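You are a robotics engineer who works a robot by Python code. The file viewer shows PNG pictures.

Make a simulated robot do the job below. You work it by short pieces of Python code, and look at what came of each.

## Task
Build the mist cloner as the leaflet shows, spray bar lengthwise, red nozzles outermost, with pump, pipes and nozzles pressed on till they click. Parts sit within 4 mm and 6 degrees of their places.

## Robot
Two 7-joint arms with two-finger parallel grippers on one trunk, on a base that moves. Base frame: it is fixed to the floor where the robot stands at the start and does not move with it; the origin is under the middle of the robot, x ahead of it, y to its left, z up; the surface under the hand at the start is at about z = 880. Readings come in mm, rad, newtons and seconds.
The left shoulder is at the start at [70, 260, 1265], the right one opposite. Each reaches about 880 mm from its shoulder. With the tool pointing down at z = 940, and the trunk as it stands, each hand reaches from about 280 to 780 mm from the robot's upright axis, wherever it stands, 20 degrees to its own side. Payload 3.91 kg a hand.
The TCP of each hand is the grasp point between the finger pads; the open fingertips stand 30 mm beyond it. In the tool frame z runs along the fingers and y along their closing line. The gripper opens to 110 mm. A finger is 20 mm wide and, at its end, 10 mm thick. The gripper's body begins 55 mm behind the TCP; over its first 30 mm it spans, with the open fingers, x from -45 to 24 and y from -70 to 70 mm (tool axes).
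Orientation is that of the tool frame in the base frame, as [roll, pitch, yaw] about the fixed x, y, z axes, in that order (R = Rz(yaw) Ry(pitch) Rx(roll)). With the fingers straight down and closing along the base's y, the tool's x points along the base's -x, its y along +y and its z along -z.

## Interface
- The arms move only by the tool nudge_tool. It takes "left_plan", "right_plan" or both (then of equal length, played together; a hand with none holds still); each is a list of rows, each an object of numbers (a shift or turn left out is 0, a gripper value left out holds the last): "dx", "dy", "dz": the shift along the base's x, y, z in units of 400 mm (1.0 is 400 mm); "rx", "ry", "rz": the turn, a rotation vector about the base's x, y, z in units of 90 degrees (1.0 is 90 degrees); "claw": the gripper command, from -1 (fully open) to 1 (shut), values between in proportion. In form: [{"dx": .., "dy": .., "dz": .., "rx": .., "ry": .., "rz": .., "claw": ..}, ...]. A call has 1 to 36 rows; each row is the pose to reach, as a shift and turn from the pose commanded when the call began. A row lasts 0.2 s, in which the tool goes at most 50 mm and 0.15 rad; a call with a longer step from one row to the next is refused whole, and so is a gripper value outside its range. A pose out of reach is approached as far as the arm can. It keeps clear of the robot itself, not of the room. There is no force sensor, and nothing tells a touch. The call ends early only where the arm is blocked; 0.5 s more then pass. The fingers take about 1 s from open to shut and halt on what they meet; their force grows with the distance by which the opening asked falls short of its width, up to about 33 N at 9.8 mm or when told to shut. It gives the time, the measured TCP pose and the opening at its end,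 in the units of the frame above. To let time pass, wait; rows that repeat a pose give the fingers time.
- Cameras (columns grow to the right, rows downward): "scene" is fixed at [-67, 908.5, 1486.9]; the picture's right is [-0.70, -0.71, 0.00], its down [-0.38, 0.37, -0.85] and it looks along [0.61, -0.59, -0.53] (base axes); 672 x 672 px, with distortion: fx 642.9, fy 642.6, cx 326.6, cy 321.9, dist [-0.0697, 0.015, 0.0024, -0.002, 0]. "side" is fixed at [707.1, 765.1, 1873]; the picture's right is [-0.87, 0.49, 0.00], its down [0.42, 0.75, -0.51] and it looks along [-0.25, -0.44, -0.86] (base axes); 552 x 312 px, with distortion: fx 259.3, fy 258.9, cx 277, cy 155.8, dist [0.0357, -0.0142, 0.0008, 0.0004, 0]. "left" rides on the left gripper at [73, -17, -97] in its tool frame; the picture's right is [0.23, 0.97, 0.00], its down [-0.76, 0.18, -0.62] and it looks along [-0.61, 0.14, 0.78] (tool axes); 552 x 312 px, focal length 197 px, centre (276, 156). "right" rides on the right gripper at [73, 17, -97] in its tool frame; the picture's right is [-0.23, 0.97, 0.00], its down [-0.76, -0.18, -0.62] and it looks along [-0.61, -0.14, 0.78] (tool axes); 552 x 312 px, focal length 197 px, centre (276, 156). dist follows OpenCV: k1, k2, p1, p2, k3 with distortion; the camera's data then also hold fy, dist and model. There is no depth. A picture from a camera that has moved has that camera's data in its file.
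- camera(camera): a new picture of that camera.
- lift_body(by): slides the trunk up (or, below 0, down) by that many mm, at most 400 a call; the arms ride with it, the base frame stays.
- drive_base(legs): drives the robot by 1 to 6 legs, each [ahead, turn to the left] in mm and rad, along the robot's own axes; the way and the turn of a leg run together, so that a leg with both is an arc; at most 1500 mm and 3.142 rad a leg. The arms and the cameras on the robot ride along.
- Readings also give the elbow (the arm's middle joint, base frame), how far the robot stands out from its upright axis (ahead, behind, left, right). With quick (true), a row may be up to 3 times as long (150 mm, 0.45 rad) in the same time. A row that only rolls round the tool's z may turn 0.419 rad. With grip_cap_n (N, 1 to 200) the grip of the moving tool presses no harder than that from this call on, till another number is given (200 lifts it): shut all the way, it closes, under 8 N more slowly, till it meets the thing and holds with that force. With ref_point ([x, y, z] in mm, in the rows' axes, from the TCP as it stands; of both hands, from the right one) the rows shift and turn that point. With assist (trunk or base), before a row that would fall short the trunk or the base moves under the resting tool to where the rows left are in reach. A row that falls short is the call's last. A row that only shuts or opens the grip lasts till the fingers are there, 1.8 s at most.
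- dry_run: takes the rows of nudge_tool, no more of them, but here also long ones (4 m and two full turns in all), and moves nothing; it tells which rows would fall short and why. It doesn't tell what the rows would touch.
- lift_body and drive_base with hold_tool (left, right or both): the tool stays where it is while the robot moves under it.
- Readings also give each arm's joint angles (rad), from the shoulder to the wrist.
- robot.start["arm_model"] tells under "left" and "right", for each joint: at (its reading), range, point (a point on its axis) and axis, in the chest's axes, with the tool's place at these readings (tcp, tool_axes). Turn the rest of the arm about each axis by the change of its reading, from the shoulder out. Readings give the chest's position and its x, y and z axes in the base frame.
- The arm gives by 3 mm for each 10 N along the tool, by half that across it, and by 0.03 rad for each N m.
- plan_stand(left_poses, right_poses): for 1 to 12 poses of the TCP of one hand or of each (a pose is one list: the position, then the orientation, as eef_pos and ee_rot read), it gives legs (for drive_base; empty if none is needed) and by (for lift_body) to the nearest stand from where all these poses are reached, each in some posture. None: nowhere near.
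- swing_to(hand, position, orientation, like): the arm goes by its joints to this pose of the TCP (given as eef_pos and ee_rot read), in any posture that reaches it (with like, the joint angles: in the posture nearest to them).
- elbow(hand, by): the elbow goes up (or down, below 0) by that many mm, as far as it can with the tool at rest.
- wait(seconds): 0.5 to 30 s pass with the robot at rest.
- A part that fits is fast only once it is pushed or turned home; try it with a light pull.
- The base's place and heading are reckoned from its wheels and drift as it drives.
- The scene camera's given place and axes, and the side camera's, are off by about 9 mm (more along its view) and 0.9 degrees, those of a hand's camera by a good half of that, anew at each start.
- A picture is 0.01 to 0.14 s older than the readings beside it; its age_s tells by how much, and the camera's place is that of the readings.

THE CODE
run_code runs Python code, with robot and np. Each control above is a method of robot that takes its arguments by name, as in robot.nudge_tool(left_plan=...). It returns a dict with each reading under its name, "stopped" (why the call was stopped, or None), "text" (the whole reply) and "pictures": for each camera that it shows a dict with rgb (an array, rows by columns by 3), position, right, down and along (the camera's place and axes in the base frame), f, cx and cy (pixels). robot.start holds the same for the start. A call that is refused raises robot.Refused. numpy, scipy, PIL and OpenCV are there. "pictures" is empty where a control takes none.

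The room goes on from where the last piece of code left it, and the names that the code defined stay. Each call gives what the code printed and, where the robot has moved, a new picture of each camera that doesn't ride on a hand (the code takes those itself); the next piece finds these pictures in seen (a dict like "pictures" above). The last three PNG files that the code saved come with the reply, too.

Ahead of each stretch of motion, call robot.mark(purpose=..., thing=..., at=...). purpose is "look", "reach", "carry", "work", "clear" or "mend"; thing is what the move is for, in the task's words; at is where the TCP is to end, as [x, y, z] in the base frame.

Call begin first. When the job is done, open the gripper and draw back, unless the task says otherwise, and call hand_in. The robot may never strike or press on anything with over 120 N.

Request:
begin()

```text
The code runs in /workdir/runs/start0.
t: 0.0
left_eef_pos: [483.9, 399.0, 1214.7]
left_ee_rot: [3.141, -0.001, -3.141]
left_width: 110.0
left_joint angles: [-0.466, 2.56, 0.386, 1.836, -0.979, 0.719, 2.505]
left_elbow: [238.4, 458.3, 1537.8]
right_eef_pos: [454.2, -42.4, 1160.1]
right_ee_rot: [-3.141, -0.001, -3.142]
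right_width: 110.1
right_joint angles: [2.073, 0.133, -1.696, 1.826, -1.384, 0.466, -3.007]
right_elbow: [405.9, -280.7, 1444.5]
trunk travel left (down, up): [-775.0, 165.0]
robot x, y, heading: [-0.1, 1.6, 0.0]
stands out: [538.0, 284.0, 539.0, 340.0]
chest position: [-0.1, -1.0, 1266.0]
chest axes: [[1.0, 0.0, -0.0002], [0.0, 1.0, -0.0001], [0.0002, 0.0001, 1.0]]
at 0 s; pictures: scene, side
```

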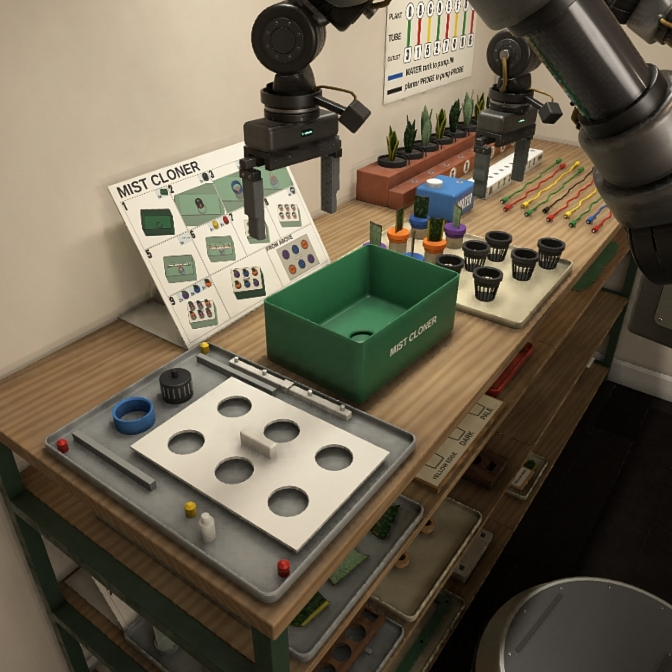

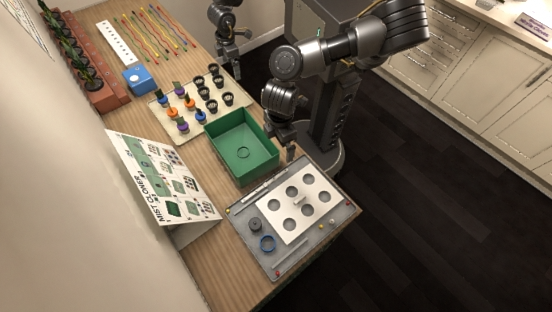

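```python
from PIL import Image
import cv2, json
print(robot.start.keys())
def save(img,name,scale=1,box=None):
    im=Image.fromarray(img)
    if box: im=im.crop(box)
    if scale!=1: im=im.resize((int(im.width*scale),int(im.height*scale)),Image.LANCZOS)
    im.save(name)
P={}
for c in ['scene','side','left','right']:
    r=robot.camera(camera=c)
    P[c]=r['pictures'][c]
    print(c,{k:v for k,v in P[c].items() if k!='rgb'})
save(P['left']['rgb'],'l.png',2)
save(P['right']['rgb'],'r.png',2)
save(P['scene']['rgb'],'s.png',4,(100,130,340,360))
print(robot.start['arm_model'])
```

```text
dict_keys(['stopped', 'text', 't', 'left_eef_pos', 'left_ee_rot', 'left_width', 'left_joint angles', 'left_elbow', 'right_eef_pos', 'right_ee_rot', 'right_width', 'right_joint angles', 'right_elbow', 'trunk travel left (down, up)', 'robot x, y, heading', 'stands out', 'chest position', 'chest axes', 'pictures', 'arm_model'])
scene {'position': array([ -67. ,  908.5, 1486.9]), 'right': array([-0.6995, -0.7146,  0.    ]), 'down': array([-0.3758,  0.3678, -0.8506]), 'along': array([ 0.6079, -0.595 , -0.5258]), 'f': 642.9, 'cx': 326.6, 'cy': 321.9, 'fy': 642.6, 'dist': array([-0.0697,  0.015 ,  0.0024, -0.002 ,  0.    ]), 'model': 'radial', 'age_s': 0.068}
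side {'position': array([ 707.1,  765.1, 1873. ]), 'right': array([-0.8719,  0.4896,  0.    ]), 'down': array([ 0.4216,  0.7508, -0.5085]), 'along': array([-0.249 , -0.4434, -0.861 ]), 'f': 259.3, 'cx': 277.0, 'cy': 155.8, 'fy': 258.9, 'dist': array([ 0.0357, -0.0142,  0.0008,  0.0004,  0.    ]), 'model': 'radial', 'age_s': 0.118}
left {'position': array([ 410.6,  381.4, 1313.5]), 'right': array([-0.2277,  0.9738,  0.    ]), 'down': array([0.7612, 0.178 , 0.6237]), 'along': array([ 0.6073,  0.1419, -0.7816]), 'f': 197.4, 'cx': 276.0, 'cy': 156.0, 'age_s': 0.021}
right {'position': array([ 382.3,  -24.8, 1257.8]), 'right': array([2.267e-01, 9.740e-01, 5.000e-04]), 'down': array([ 0.7614, -0.1776,  0.6235]), 'along': array([ 0.6073, -0.1409, -0.7819]), 'f': 197.4, 'cx': 276.0, 'cy': 156.0, 'age_s': 0.05}
{'left': {'at': [-0.46653, 2.5597, 0.38589, 1.83678, -0.97843, 0.71942, 2.5042], 'range': [[-1.15192, 2.96706], [-0.40143, 2.56563], [-2.56563, 2.56563], [0.03491, 2.51327], [-1.46608, 1.46608], [-2.00713, 2.00713], [-3.00197, 3.00197]], 'point': [[69.8, 187.6, 0.1], [69.8, 260.0, 0.1], [112.4, 322.3, 84.8], [240.5, 458.1, 275.3], [442.4, 368.1, 198.4], [483.5, 398.5, 140.0], [483.5, 398.5, 85.0]], 'axis': [[0.0, -1.0, -0.0001], [0.8932, 0.0001, -0.4496], [-0.3756, -0.5495, -0.7463], [0.1073, 0.7741, -0.6239], [-0.6044, -0.4475, -0.6591], [-0.595, 0.8037, 0.0], [-0.0002, -0.0001, 1.0]], 'slides': [False, False, False, False, False, False, False], 'tcp': [483.5, 398.5, -50.0], 'tool_axes': [[-1.0, 0.0001, -0.0002], [0.0001, 1.0, 0.0001], [0.0002, 0.0001, -1.0]]}, 'right': {'at': [2.07293, 0.13212, -1.69646, 1.82509, -1.38422, 0.46653, -3.00685], 'range': [[-1.15192, 2.96706], [-0.40143, 2.56563], [-2.56563, 2.56563], [0.03491, 2.51327], [-1.46608, 1.46608], [-2.00713, 2.00713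], [-3.00197, 3.00197]], 'point': [[69.8, -188.0, 0.1], [69.8, -260.3, 0.0], [168.4, -275.3, 54.2], [404.0, -279.7, 179.2], [420.0, -47.4, 154.8], [454.6, -42.7, 85.5], [454.6, -42.7, 30.5]], 'axis': [[0.0, -1.0, -0.0001], [0.4815, 0.0001, -0.8765], [0.8688, -0.1319, 0.4773], [-0.4632, 0.1242, 0.8775], [0.8849, 0.1199, 0.4501], [-0.1344, 0.9909, 0.0003], [0.0003, 0.0003, -1.0]], 'slides': [False, False, False, False, False, False, False], 'tcp': [454.6, -42.7, -104.5], 'tool_axes': [[-1.0, -0.0001, -0.0003], [-0.0001, 1.0, 0.0003], [0.0003, 0.0003, -1.0]]}}
at 0 s; pictures: l.png, r.png, s.png
```

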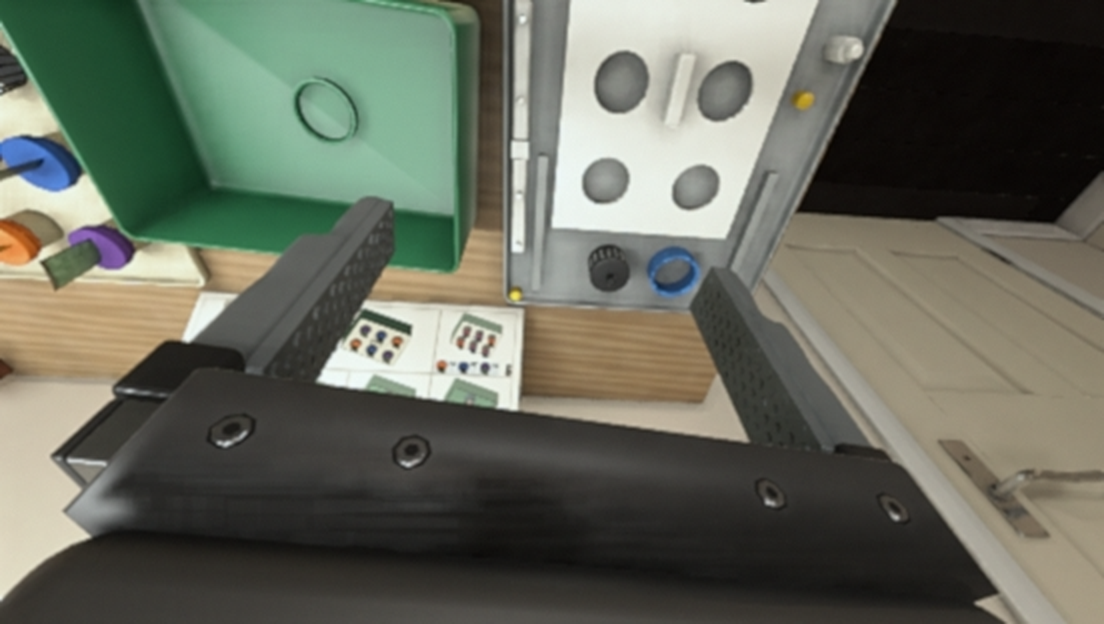

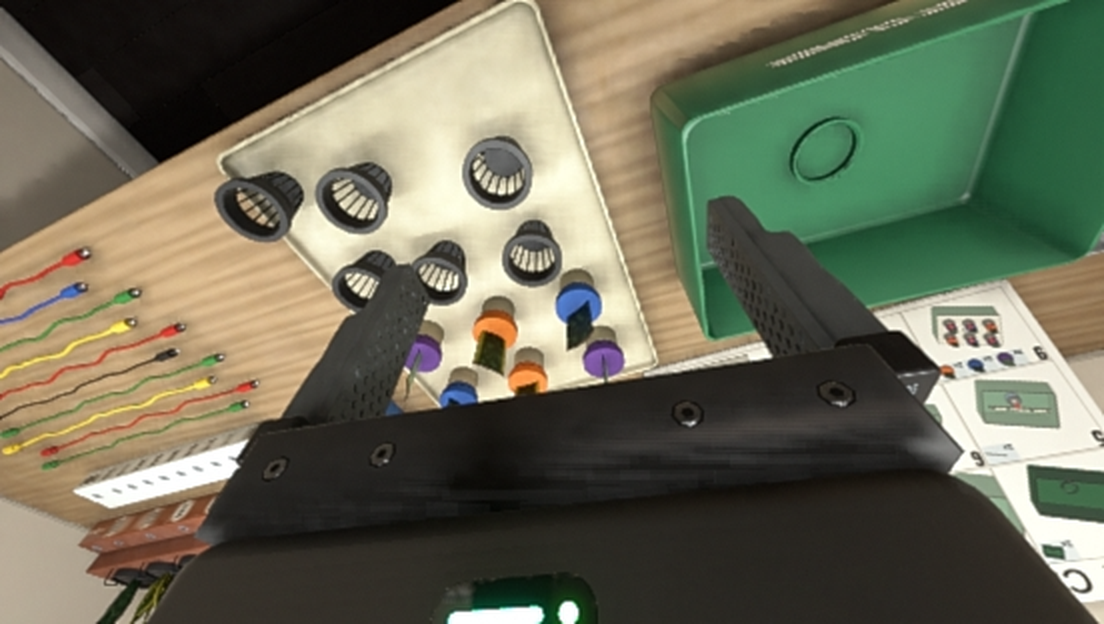

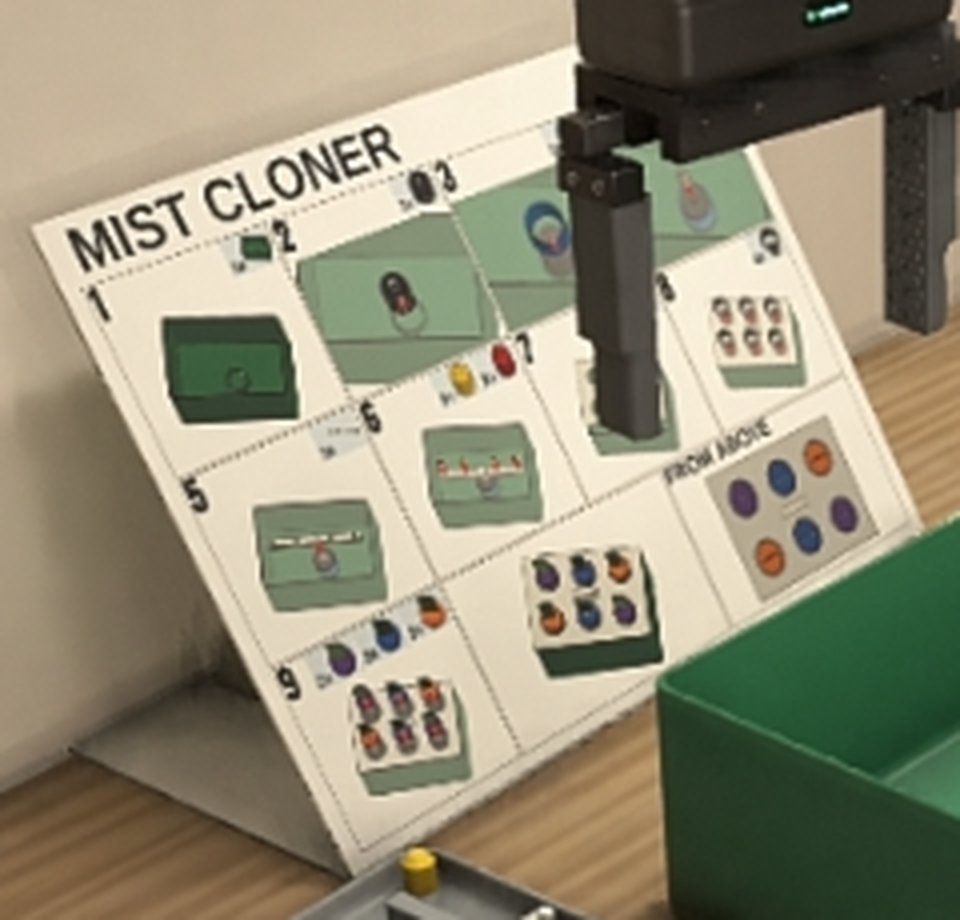

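```python
from scipy.spatial.transform import Rotation as Rot
def K_of(p):
    return np.array([[p['f'],0,p['cx']],[0,p.get('fy',p['f']),p['cy']],[0,0,1.]])
def Rc(p):
    R=np.array([p['right'],p['down'],p['along']],float)
    u,s,vt=np.linalg.svd(R); return u@vt
def proj(p,X):
    X=np.atleast_2d(np.array(X,float)); Y=(X-p['position'])@Rc(p).T
    x=Y[:,0]/Y[:,2]; y=Y[:,1]/Y[:,2]
    d=p.get('dist')
    if d is not None:
        r2=x*x+y*y; k=1+d[0]*r2+d[1]*r2*r2+d[4]*r2**3
        x,y=x*k+2*d[2]*x*y+d[3]*(r2+2*x*x), y*k+d[2]*(r2+2*y*y)+2*d[3]*x*y
    return np.stack([p['f']*x+p['cx'],p.get('fy',p['f'])*y+p['cy']],1)
def ray(p,uv):
    d=p.get('dist'); d=np.zeros(5) if d is None else np.array(d)
    n=cv2.undistortPoints(np.array(uv,float).reshape(-1,1,2),K_of(p),d).reshape(-1,2)
    v=np.c_[n,np.ones(len(n))]@Rc(p)
    return v/np.linalg.norm(v,axis=1)[:,None]
def back(p,uv,z):
    v=ray(p,uv); t=(z-p['position'][2])/v[:,2]
    return (p['position']+v*t[:,None]).squeeze()
def tri(obs):
    A=np.zeros((3,3));b=np.zeros(3)
    for p,uv in obs:
        v=ray(p,uv)[0]; M=np.eye(3)-np.outer(v,v); A+=M; b+=M@p['position']
    X=np.linalg.solve(A,b)
    return X,[np.round(proj(p,X)[0]-uv,1) for p,uv in obs]
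def avgcam(c,n=6):
    ims=[robot.camera(camera=c)['pictures'][c] for i in range(n)]
    p=dict(ims[-1]); p['rgb']=np.mean([i['rgb'] for i in ims],0).round().astype(np.uint8); return p
def zoom(p,box,s,name,grid=10,pts=None):
    im=p['rgb'] if isinstance(p,dict) else p
    x0,y0,x1,y1=box
    M=np.array([[s,0,-(x0-0.5)*s-0.5],[0,s,-(y0-0.5)*s-0.5]],float)
    o=cv2.warpAffine(im,M,(int((x1-x0)*s),int((y1-y0)*s)),flags=cv2.INTER_CUBIC)
    o=np.ascontiguousarray(o)
    if grid:
        for x in range(-(-x0//grid)*grid,x1,grid):
            X=int(round((x-x0+0.5)*s)); cv2.line(o,(X,0),(X,8),(255,0,255),1); cv2.putText(o,str(x),(X-12,20),0,0.38,(255,0,255),1)
        for y in range(-(-y0//grid)*grid,y1,grid):
            Y=int(round((y-y0+0.5)*s)); cv2.line(o,(0,Y),(8,Y),(255,0,255),1); cv2.putText(o,str(y),(10,Y+4),0,0.38,(255,0,255),1)
    if pts is not None:
        for u,v in pts:
            cv2.circle(o,(int(round((u-x0+0.5)*s-0.5)),int(round((v-y0+0.5)*s-0.5))),1,(255,0,0),-1)
    if name: Image.fromarray(o).save(name)
    return o
P0={c:avgcam(c) for c in ['scene','side','left','right']}
zoom(P0['scene'],(40,330,250,560),5,'a.png')
zoom(P0['scene'],(180,330,420,610),4,'b.png')
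zoom(P0['scene'],(350,170,590,340),5,'c.png')
```

```text
at 0 s; pictures: a.png, b.png, c.png
```

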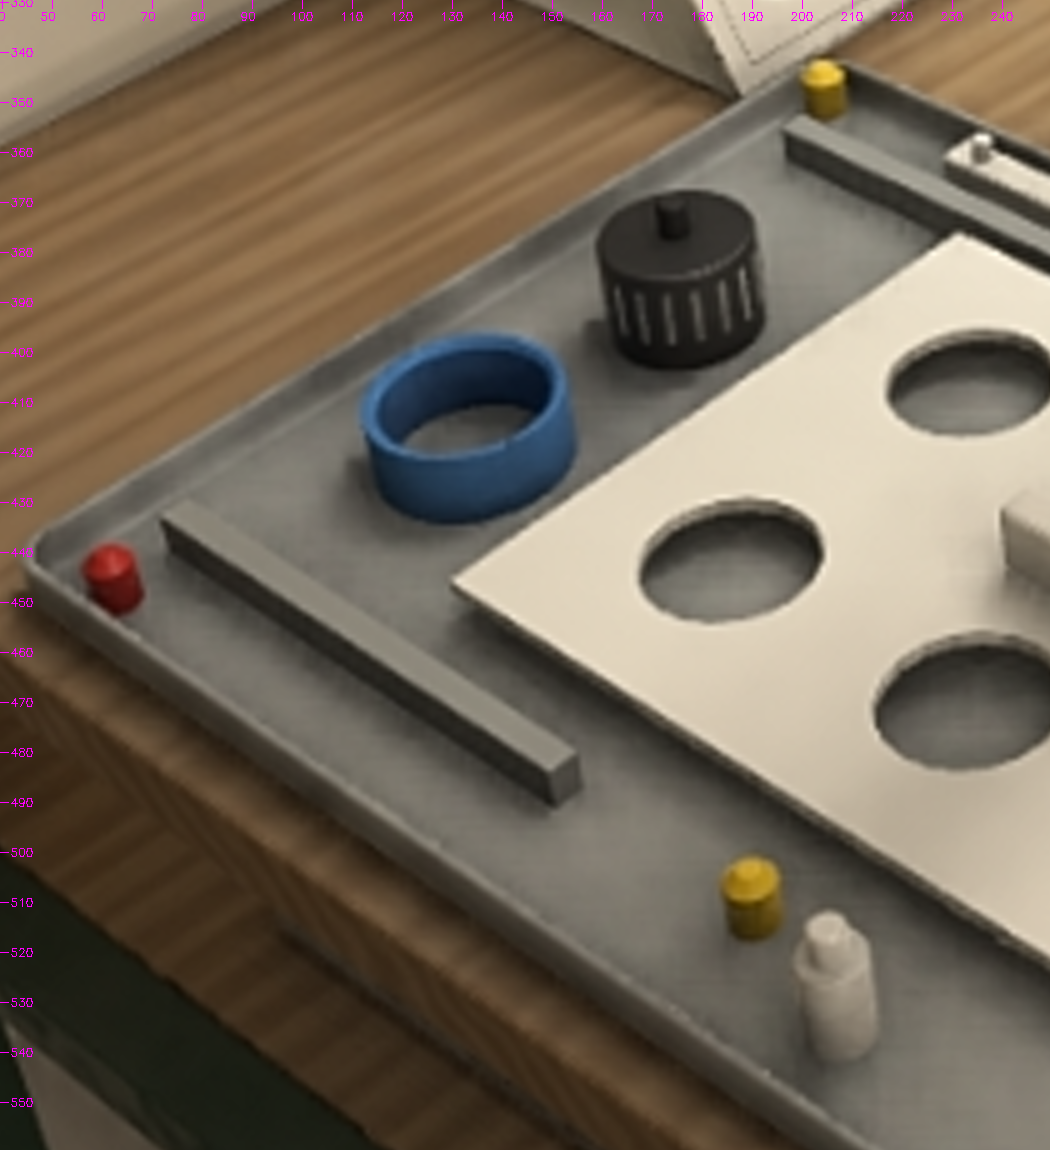

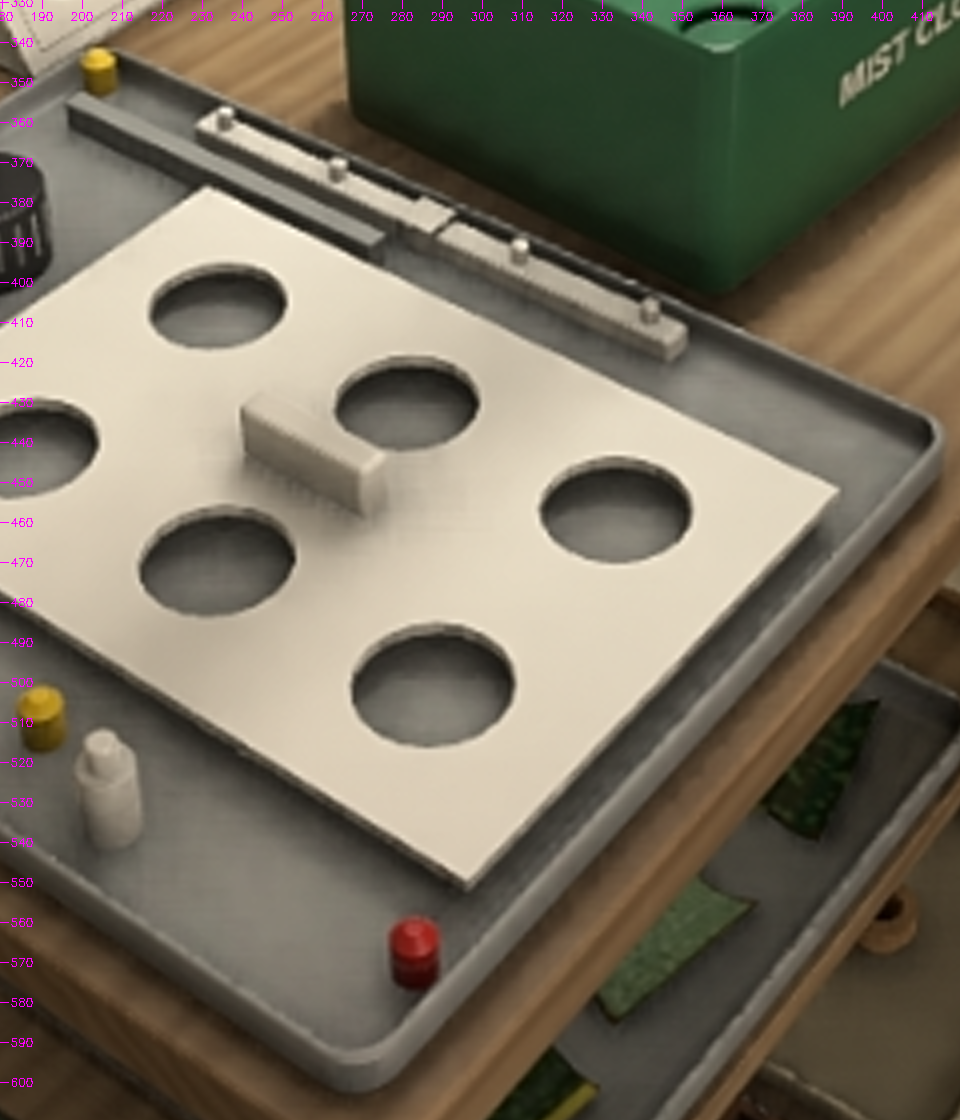

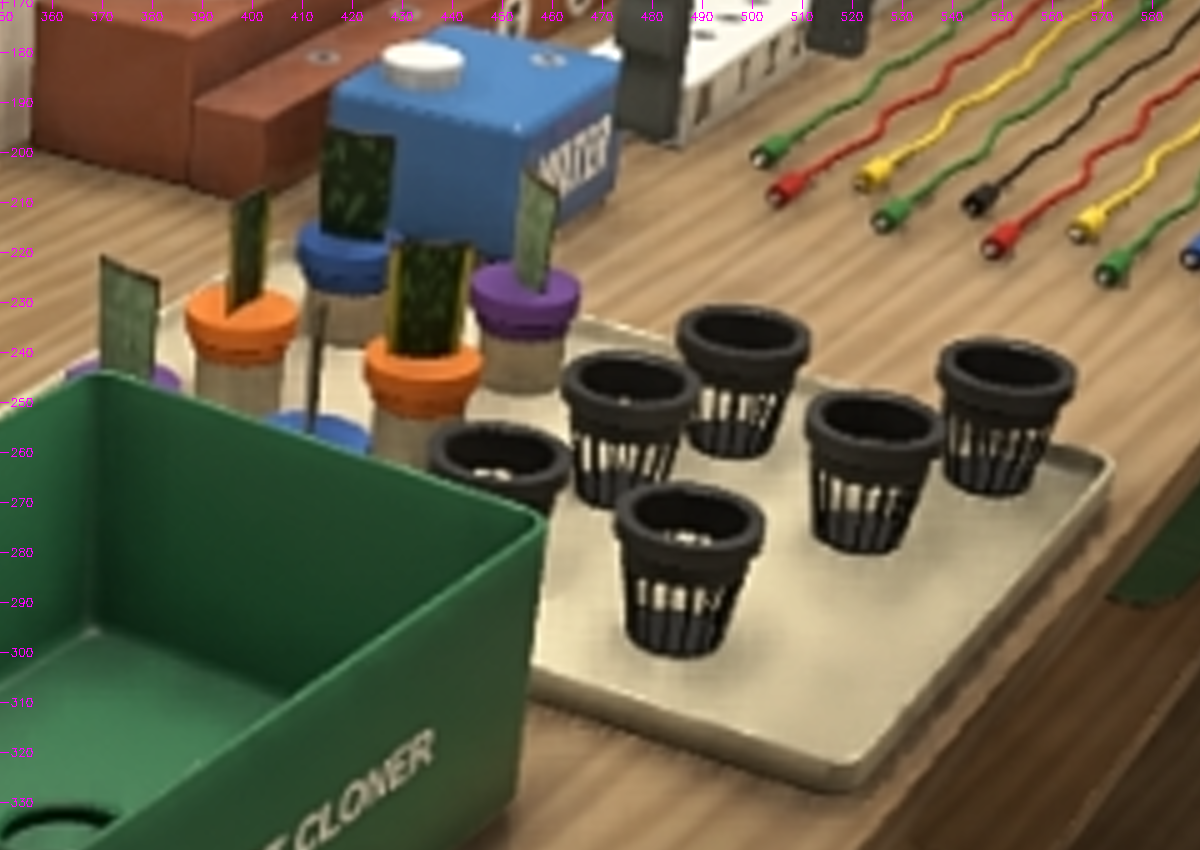

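```python
zoom(P0['side'],(95,115,235,250),8,'a.png')
zoom(P0['side'],(190,90,370,290),6,'b.png')
zoom(P0['left'],(230,0,460,170),6,'c.png')
```

```text
at 0 s; pictures: a.png, b.png, c.png
```

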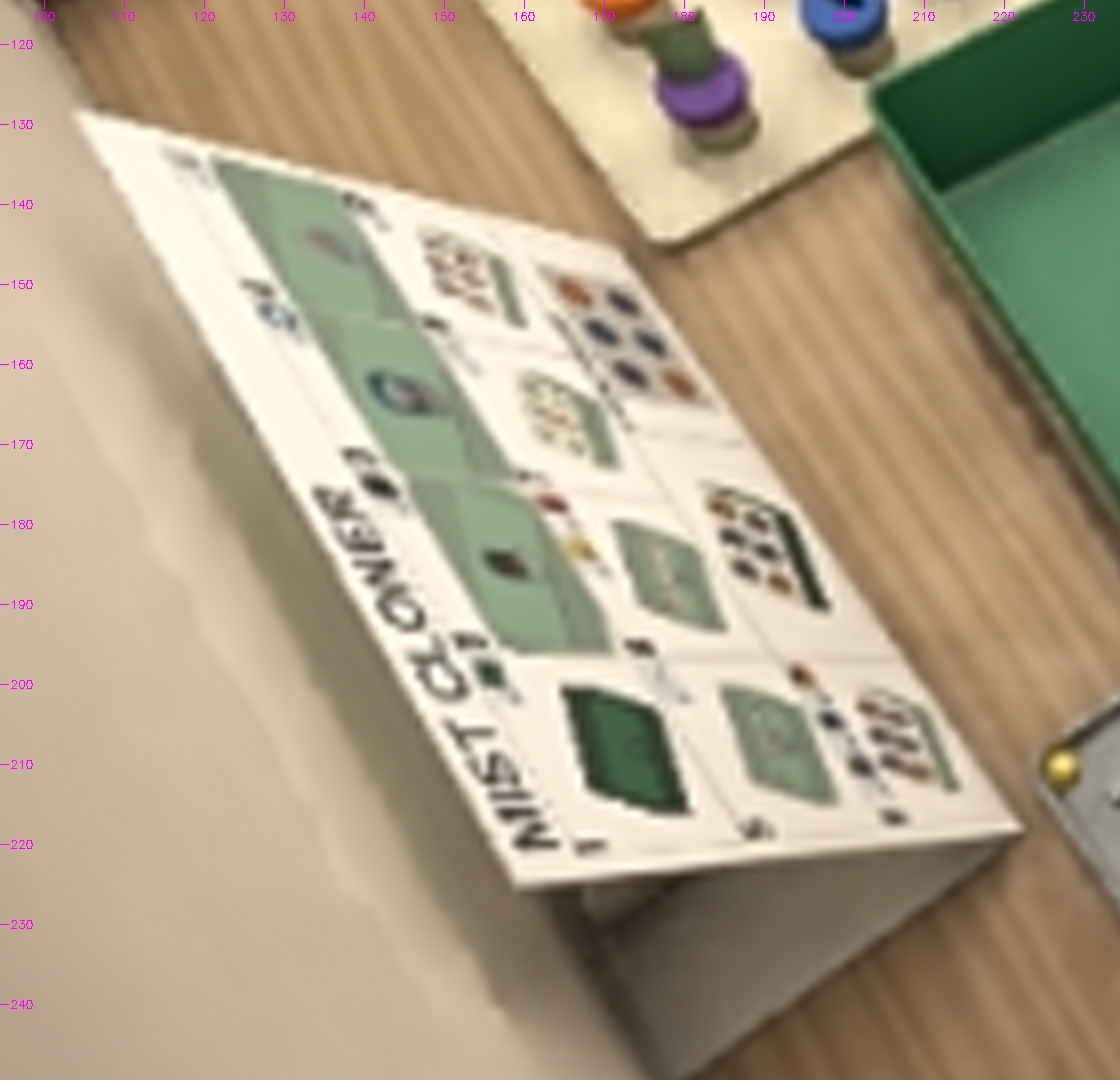

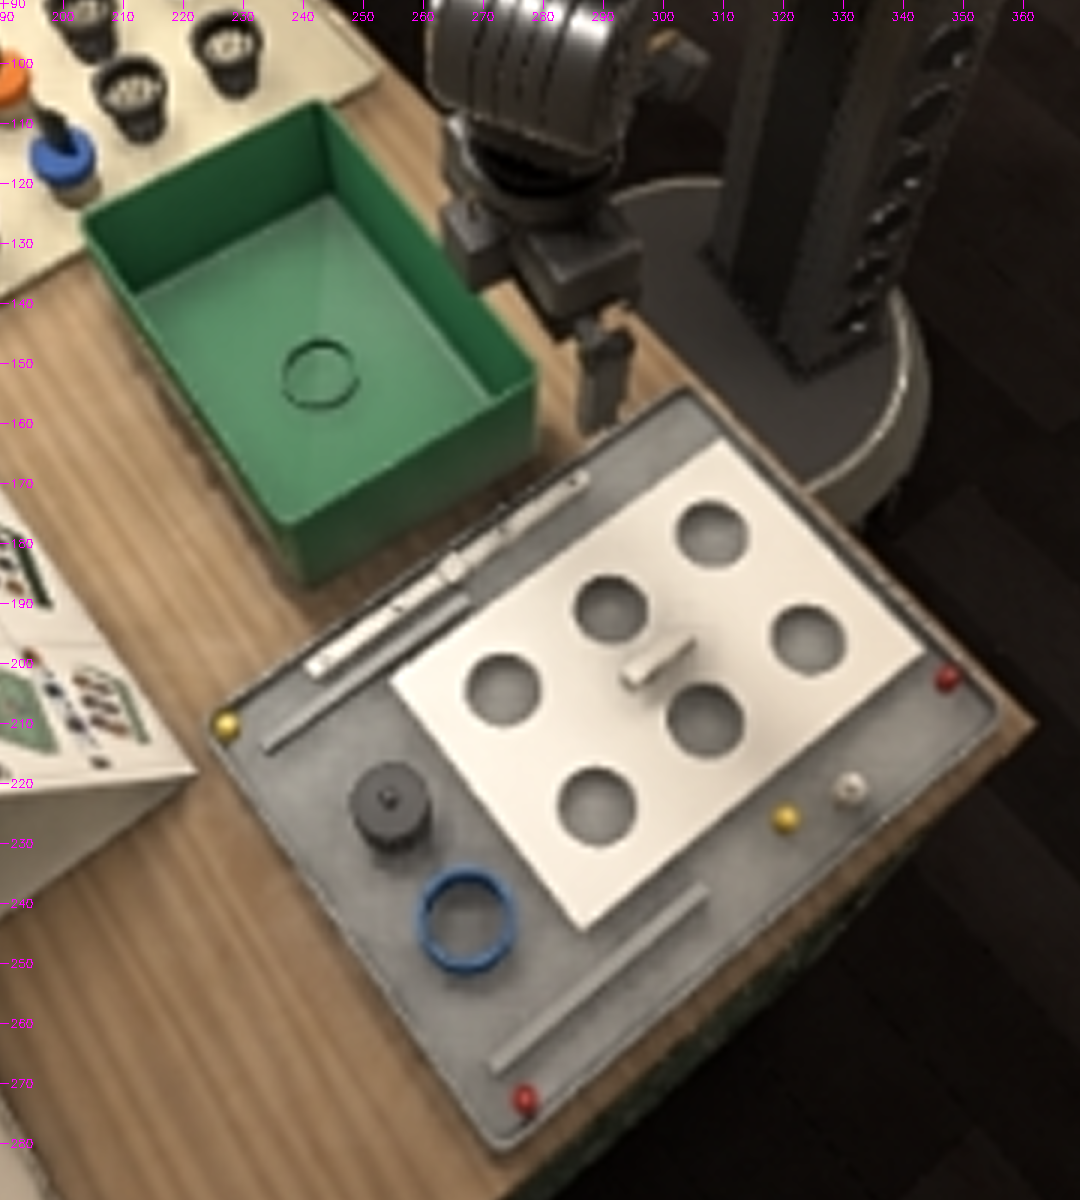

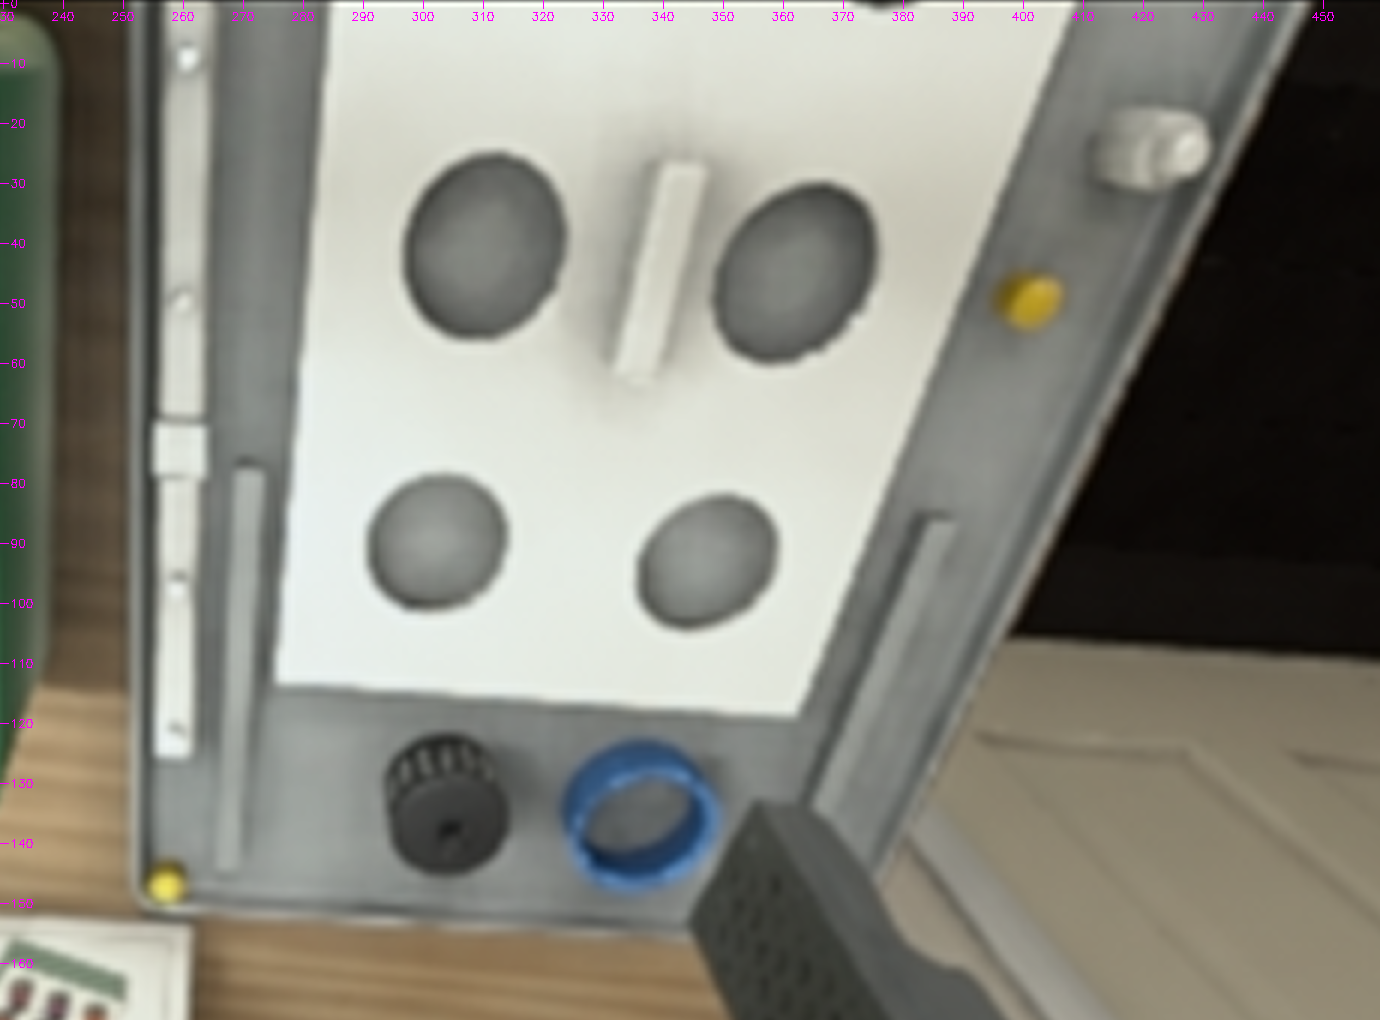

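```python
zoom(P0['left'],(0,0,270,170),5,'a.png')
zoom(P0['right'],(100,0,340,210),5,'b.png')
zoom(P0['right'],(310,0,552,200),5,'c.png')
```

```text
at 0 s; pictures: a.png, b.png, c.png
```

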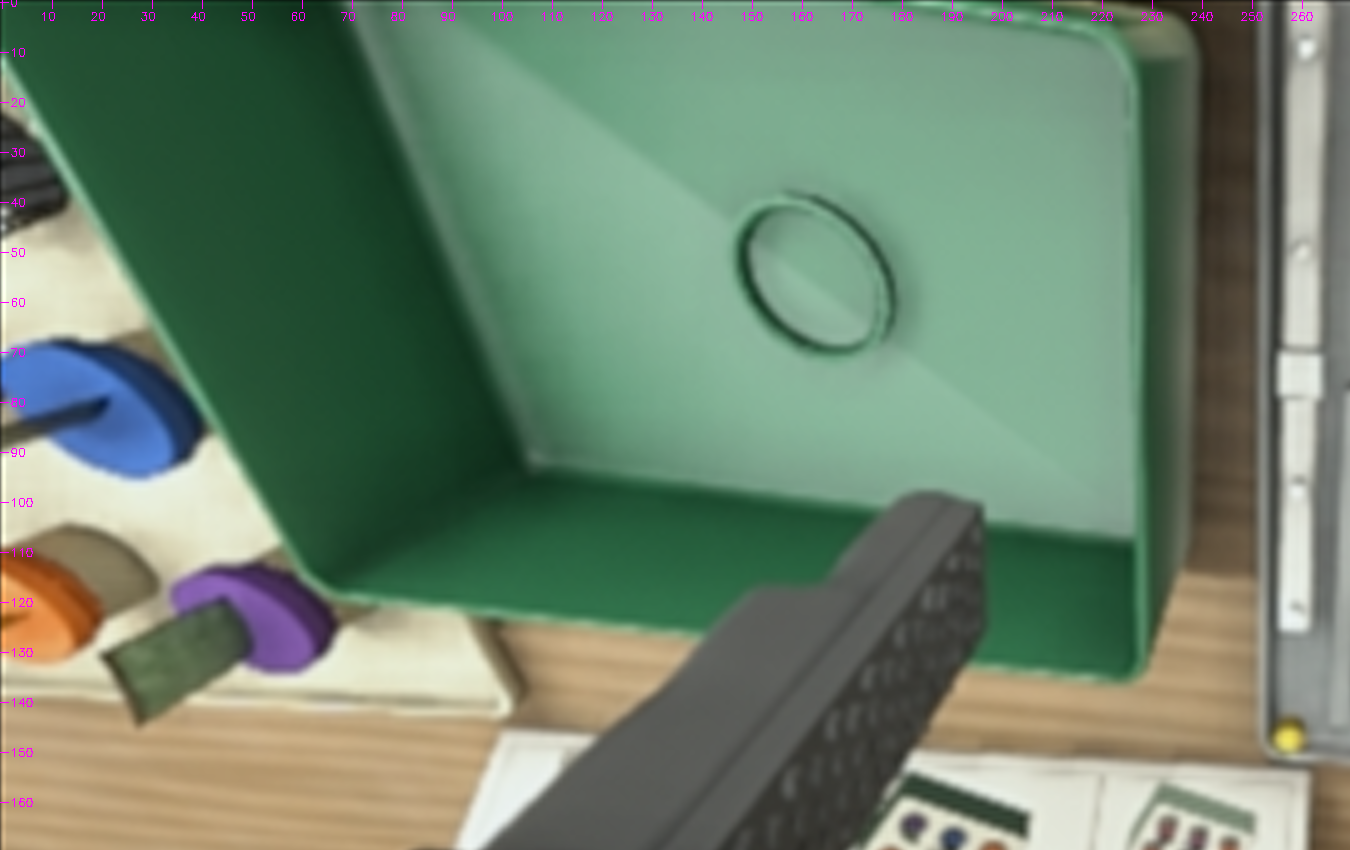

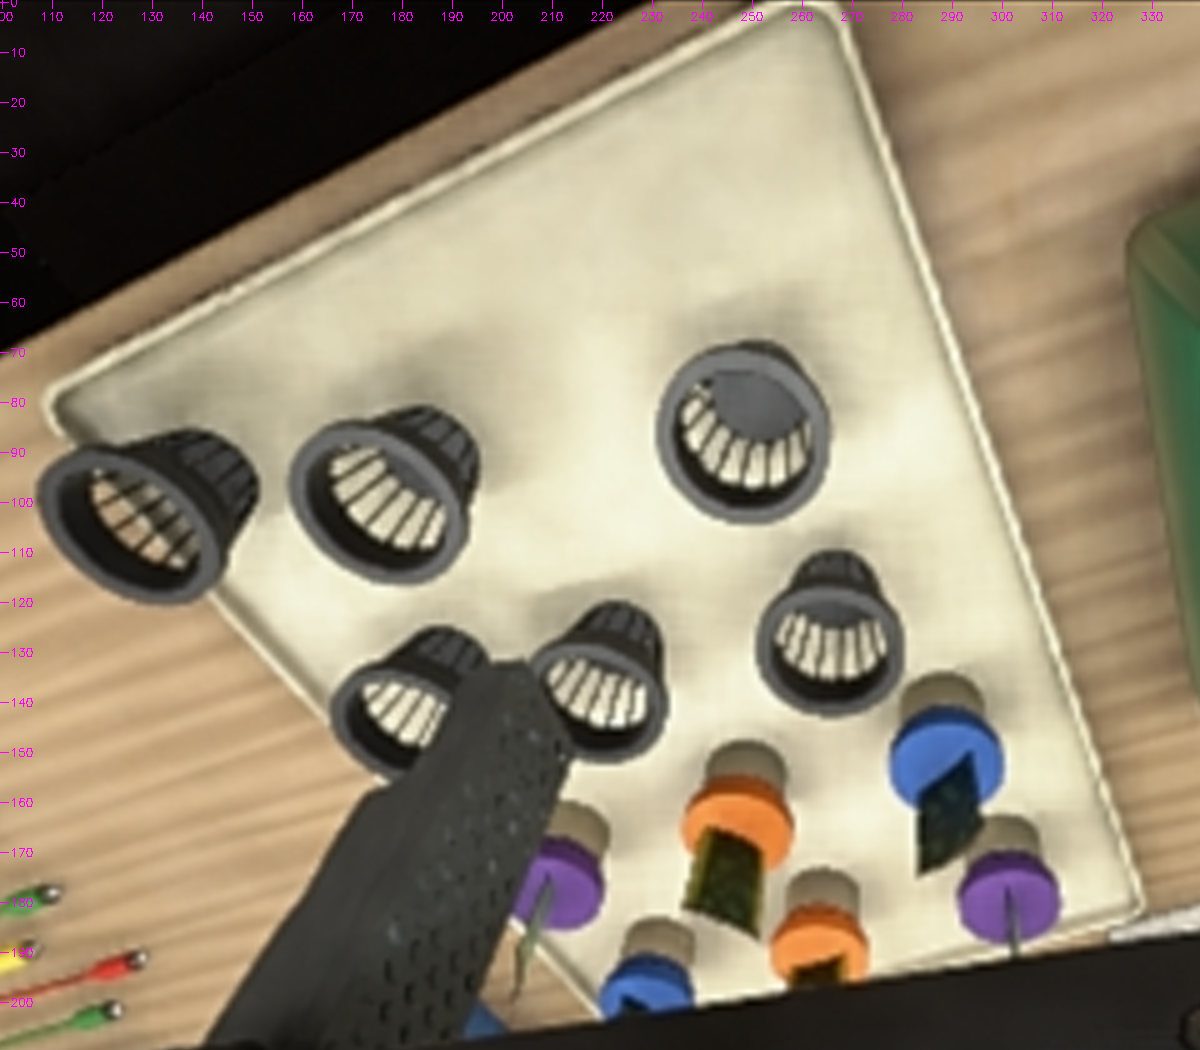

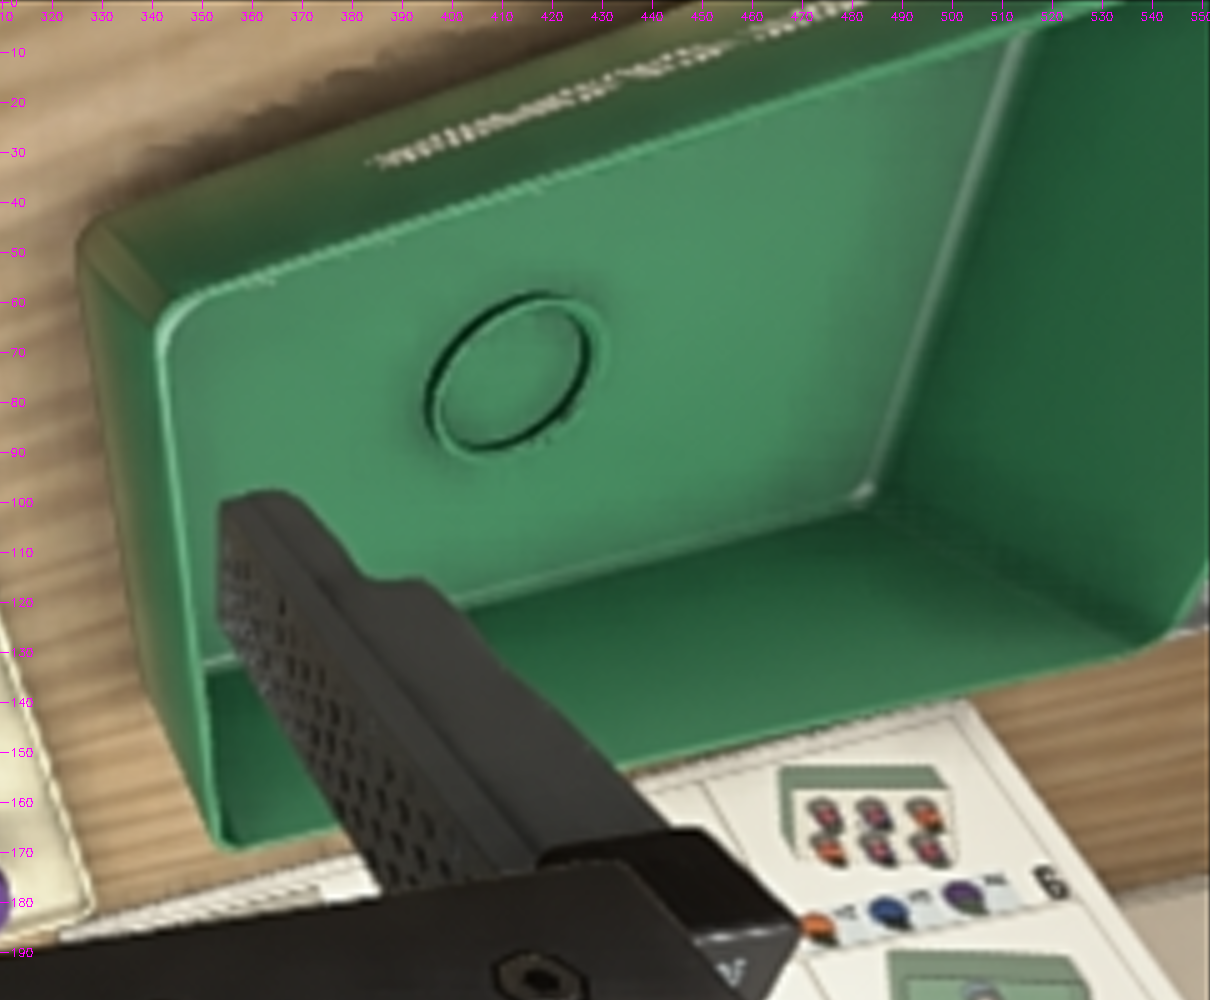

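```python
zoom(P0['scene'],(255,230,475,415),5,'a.png')
zoom(P0['side'],(135,50,265,155),9,'b.png')
```

```text
at 0 s; pictures: a.png, b.png
```

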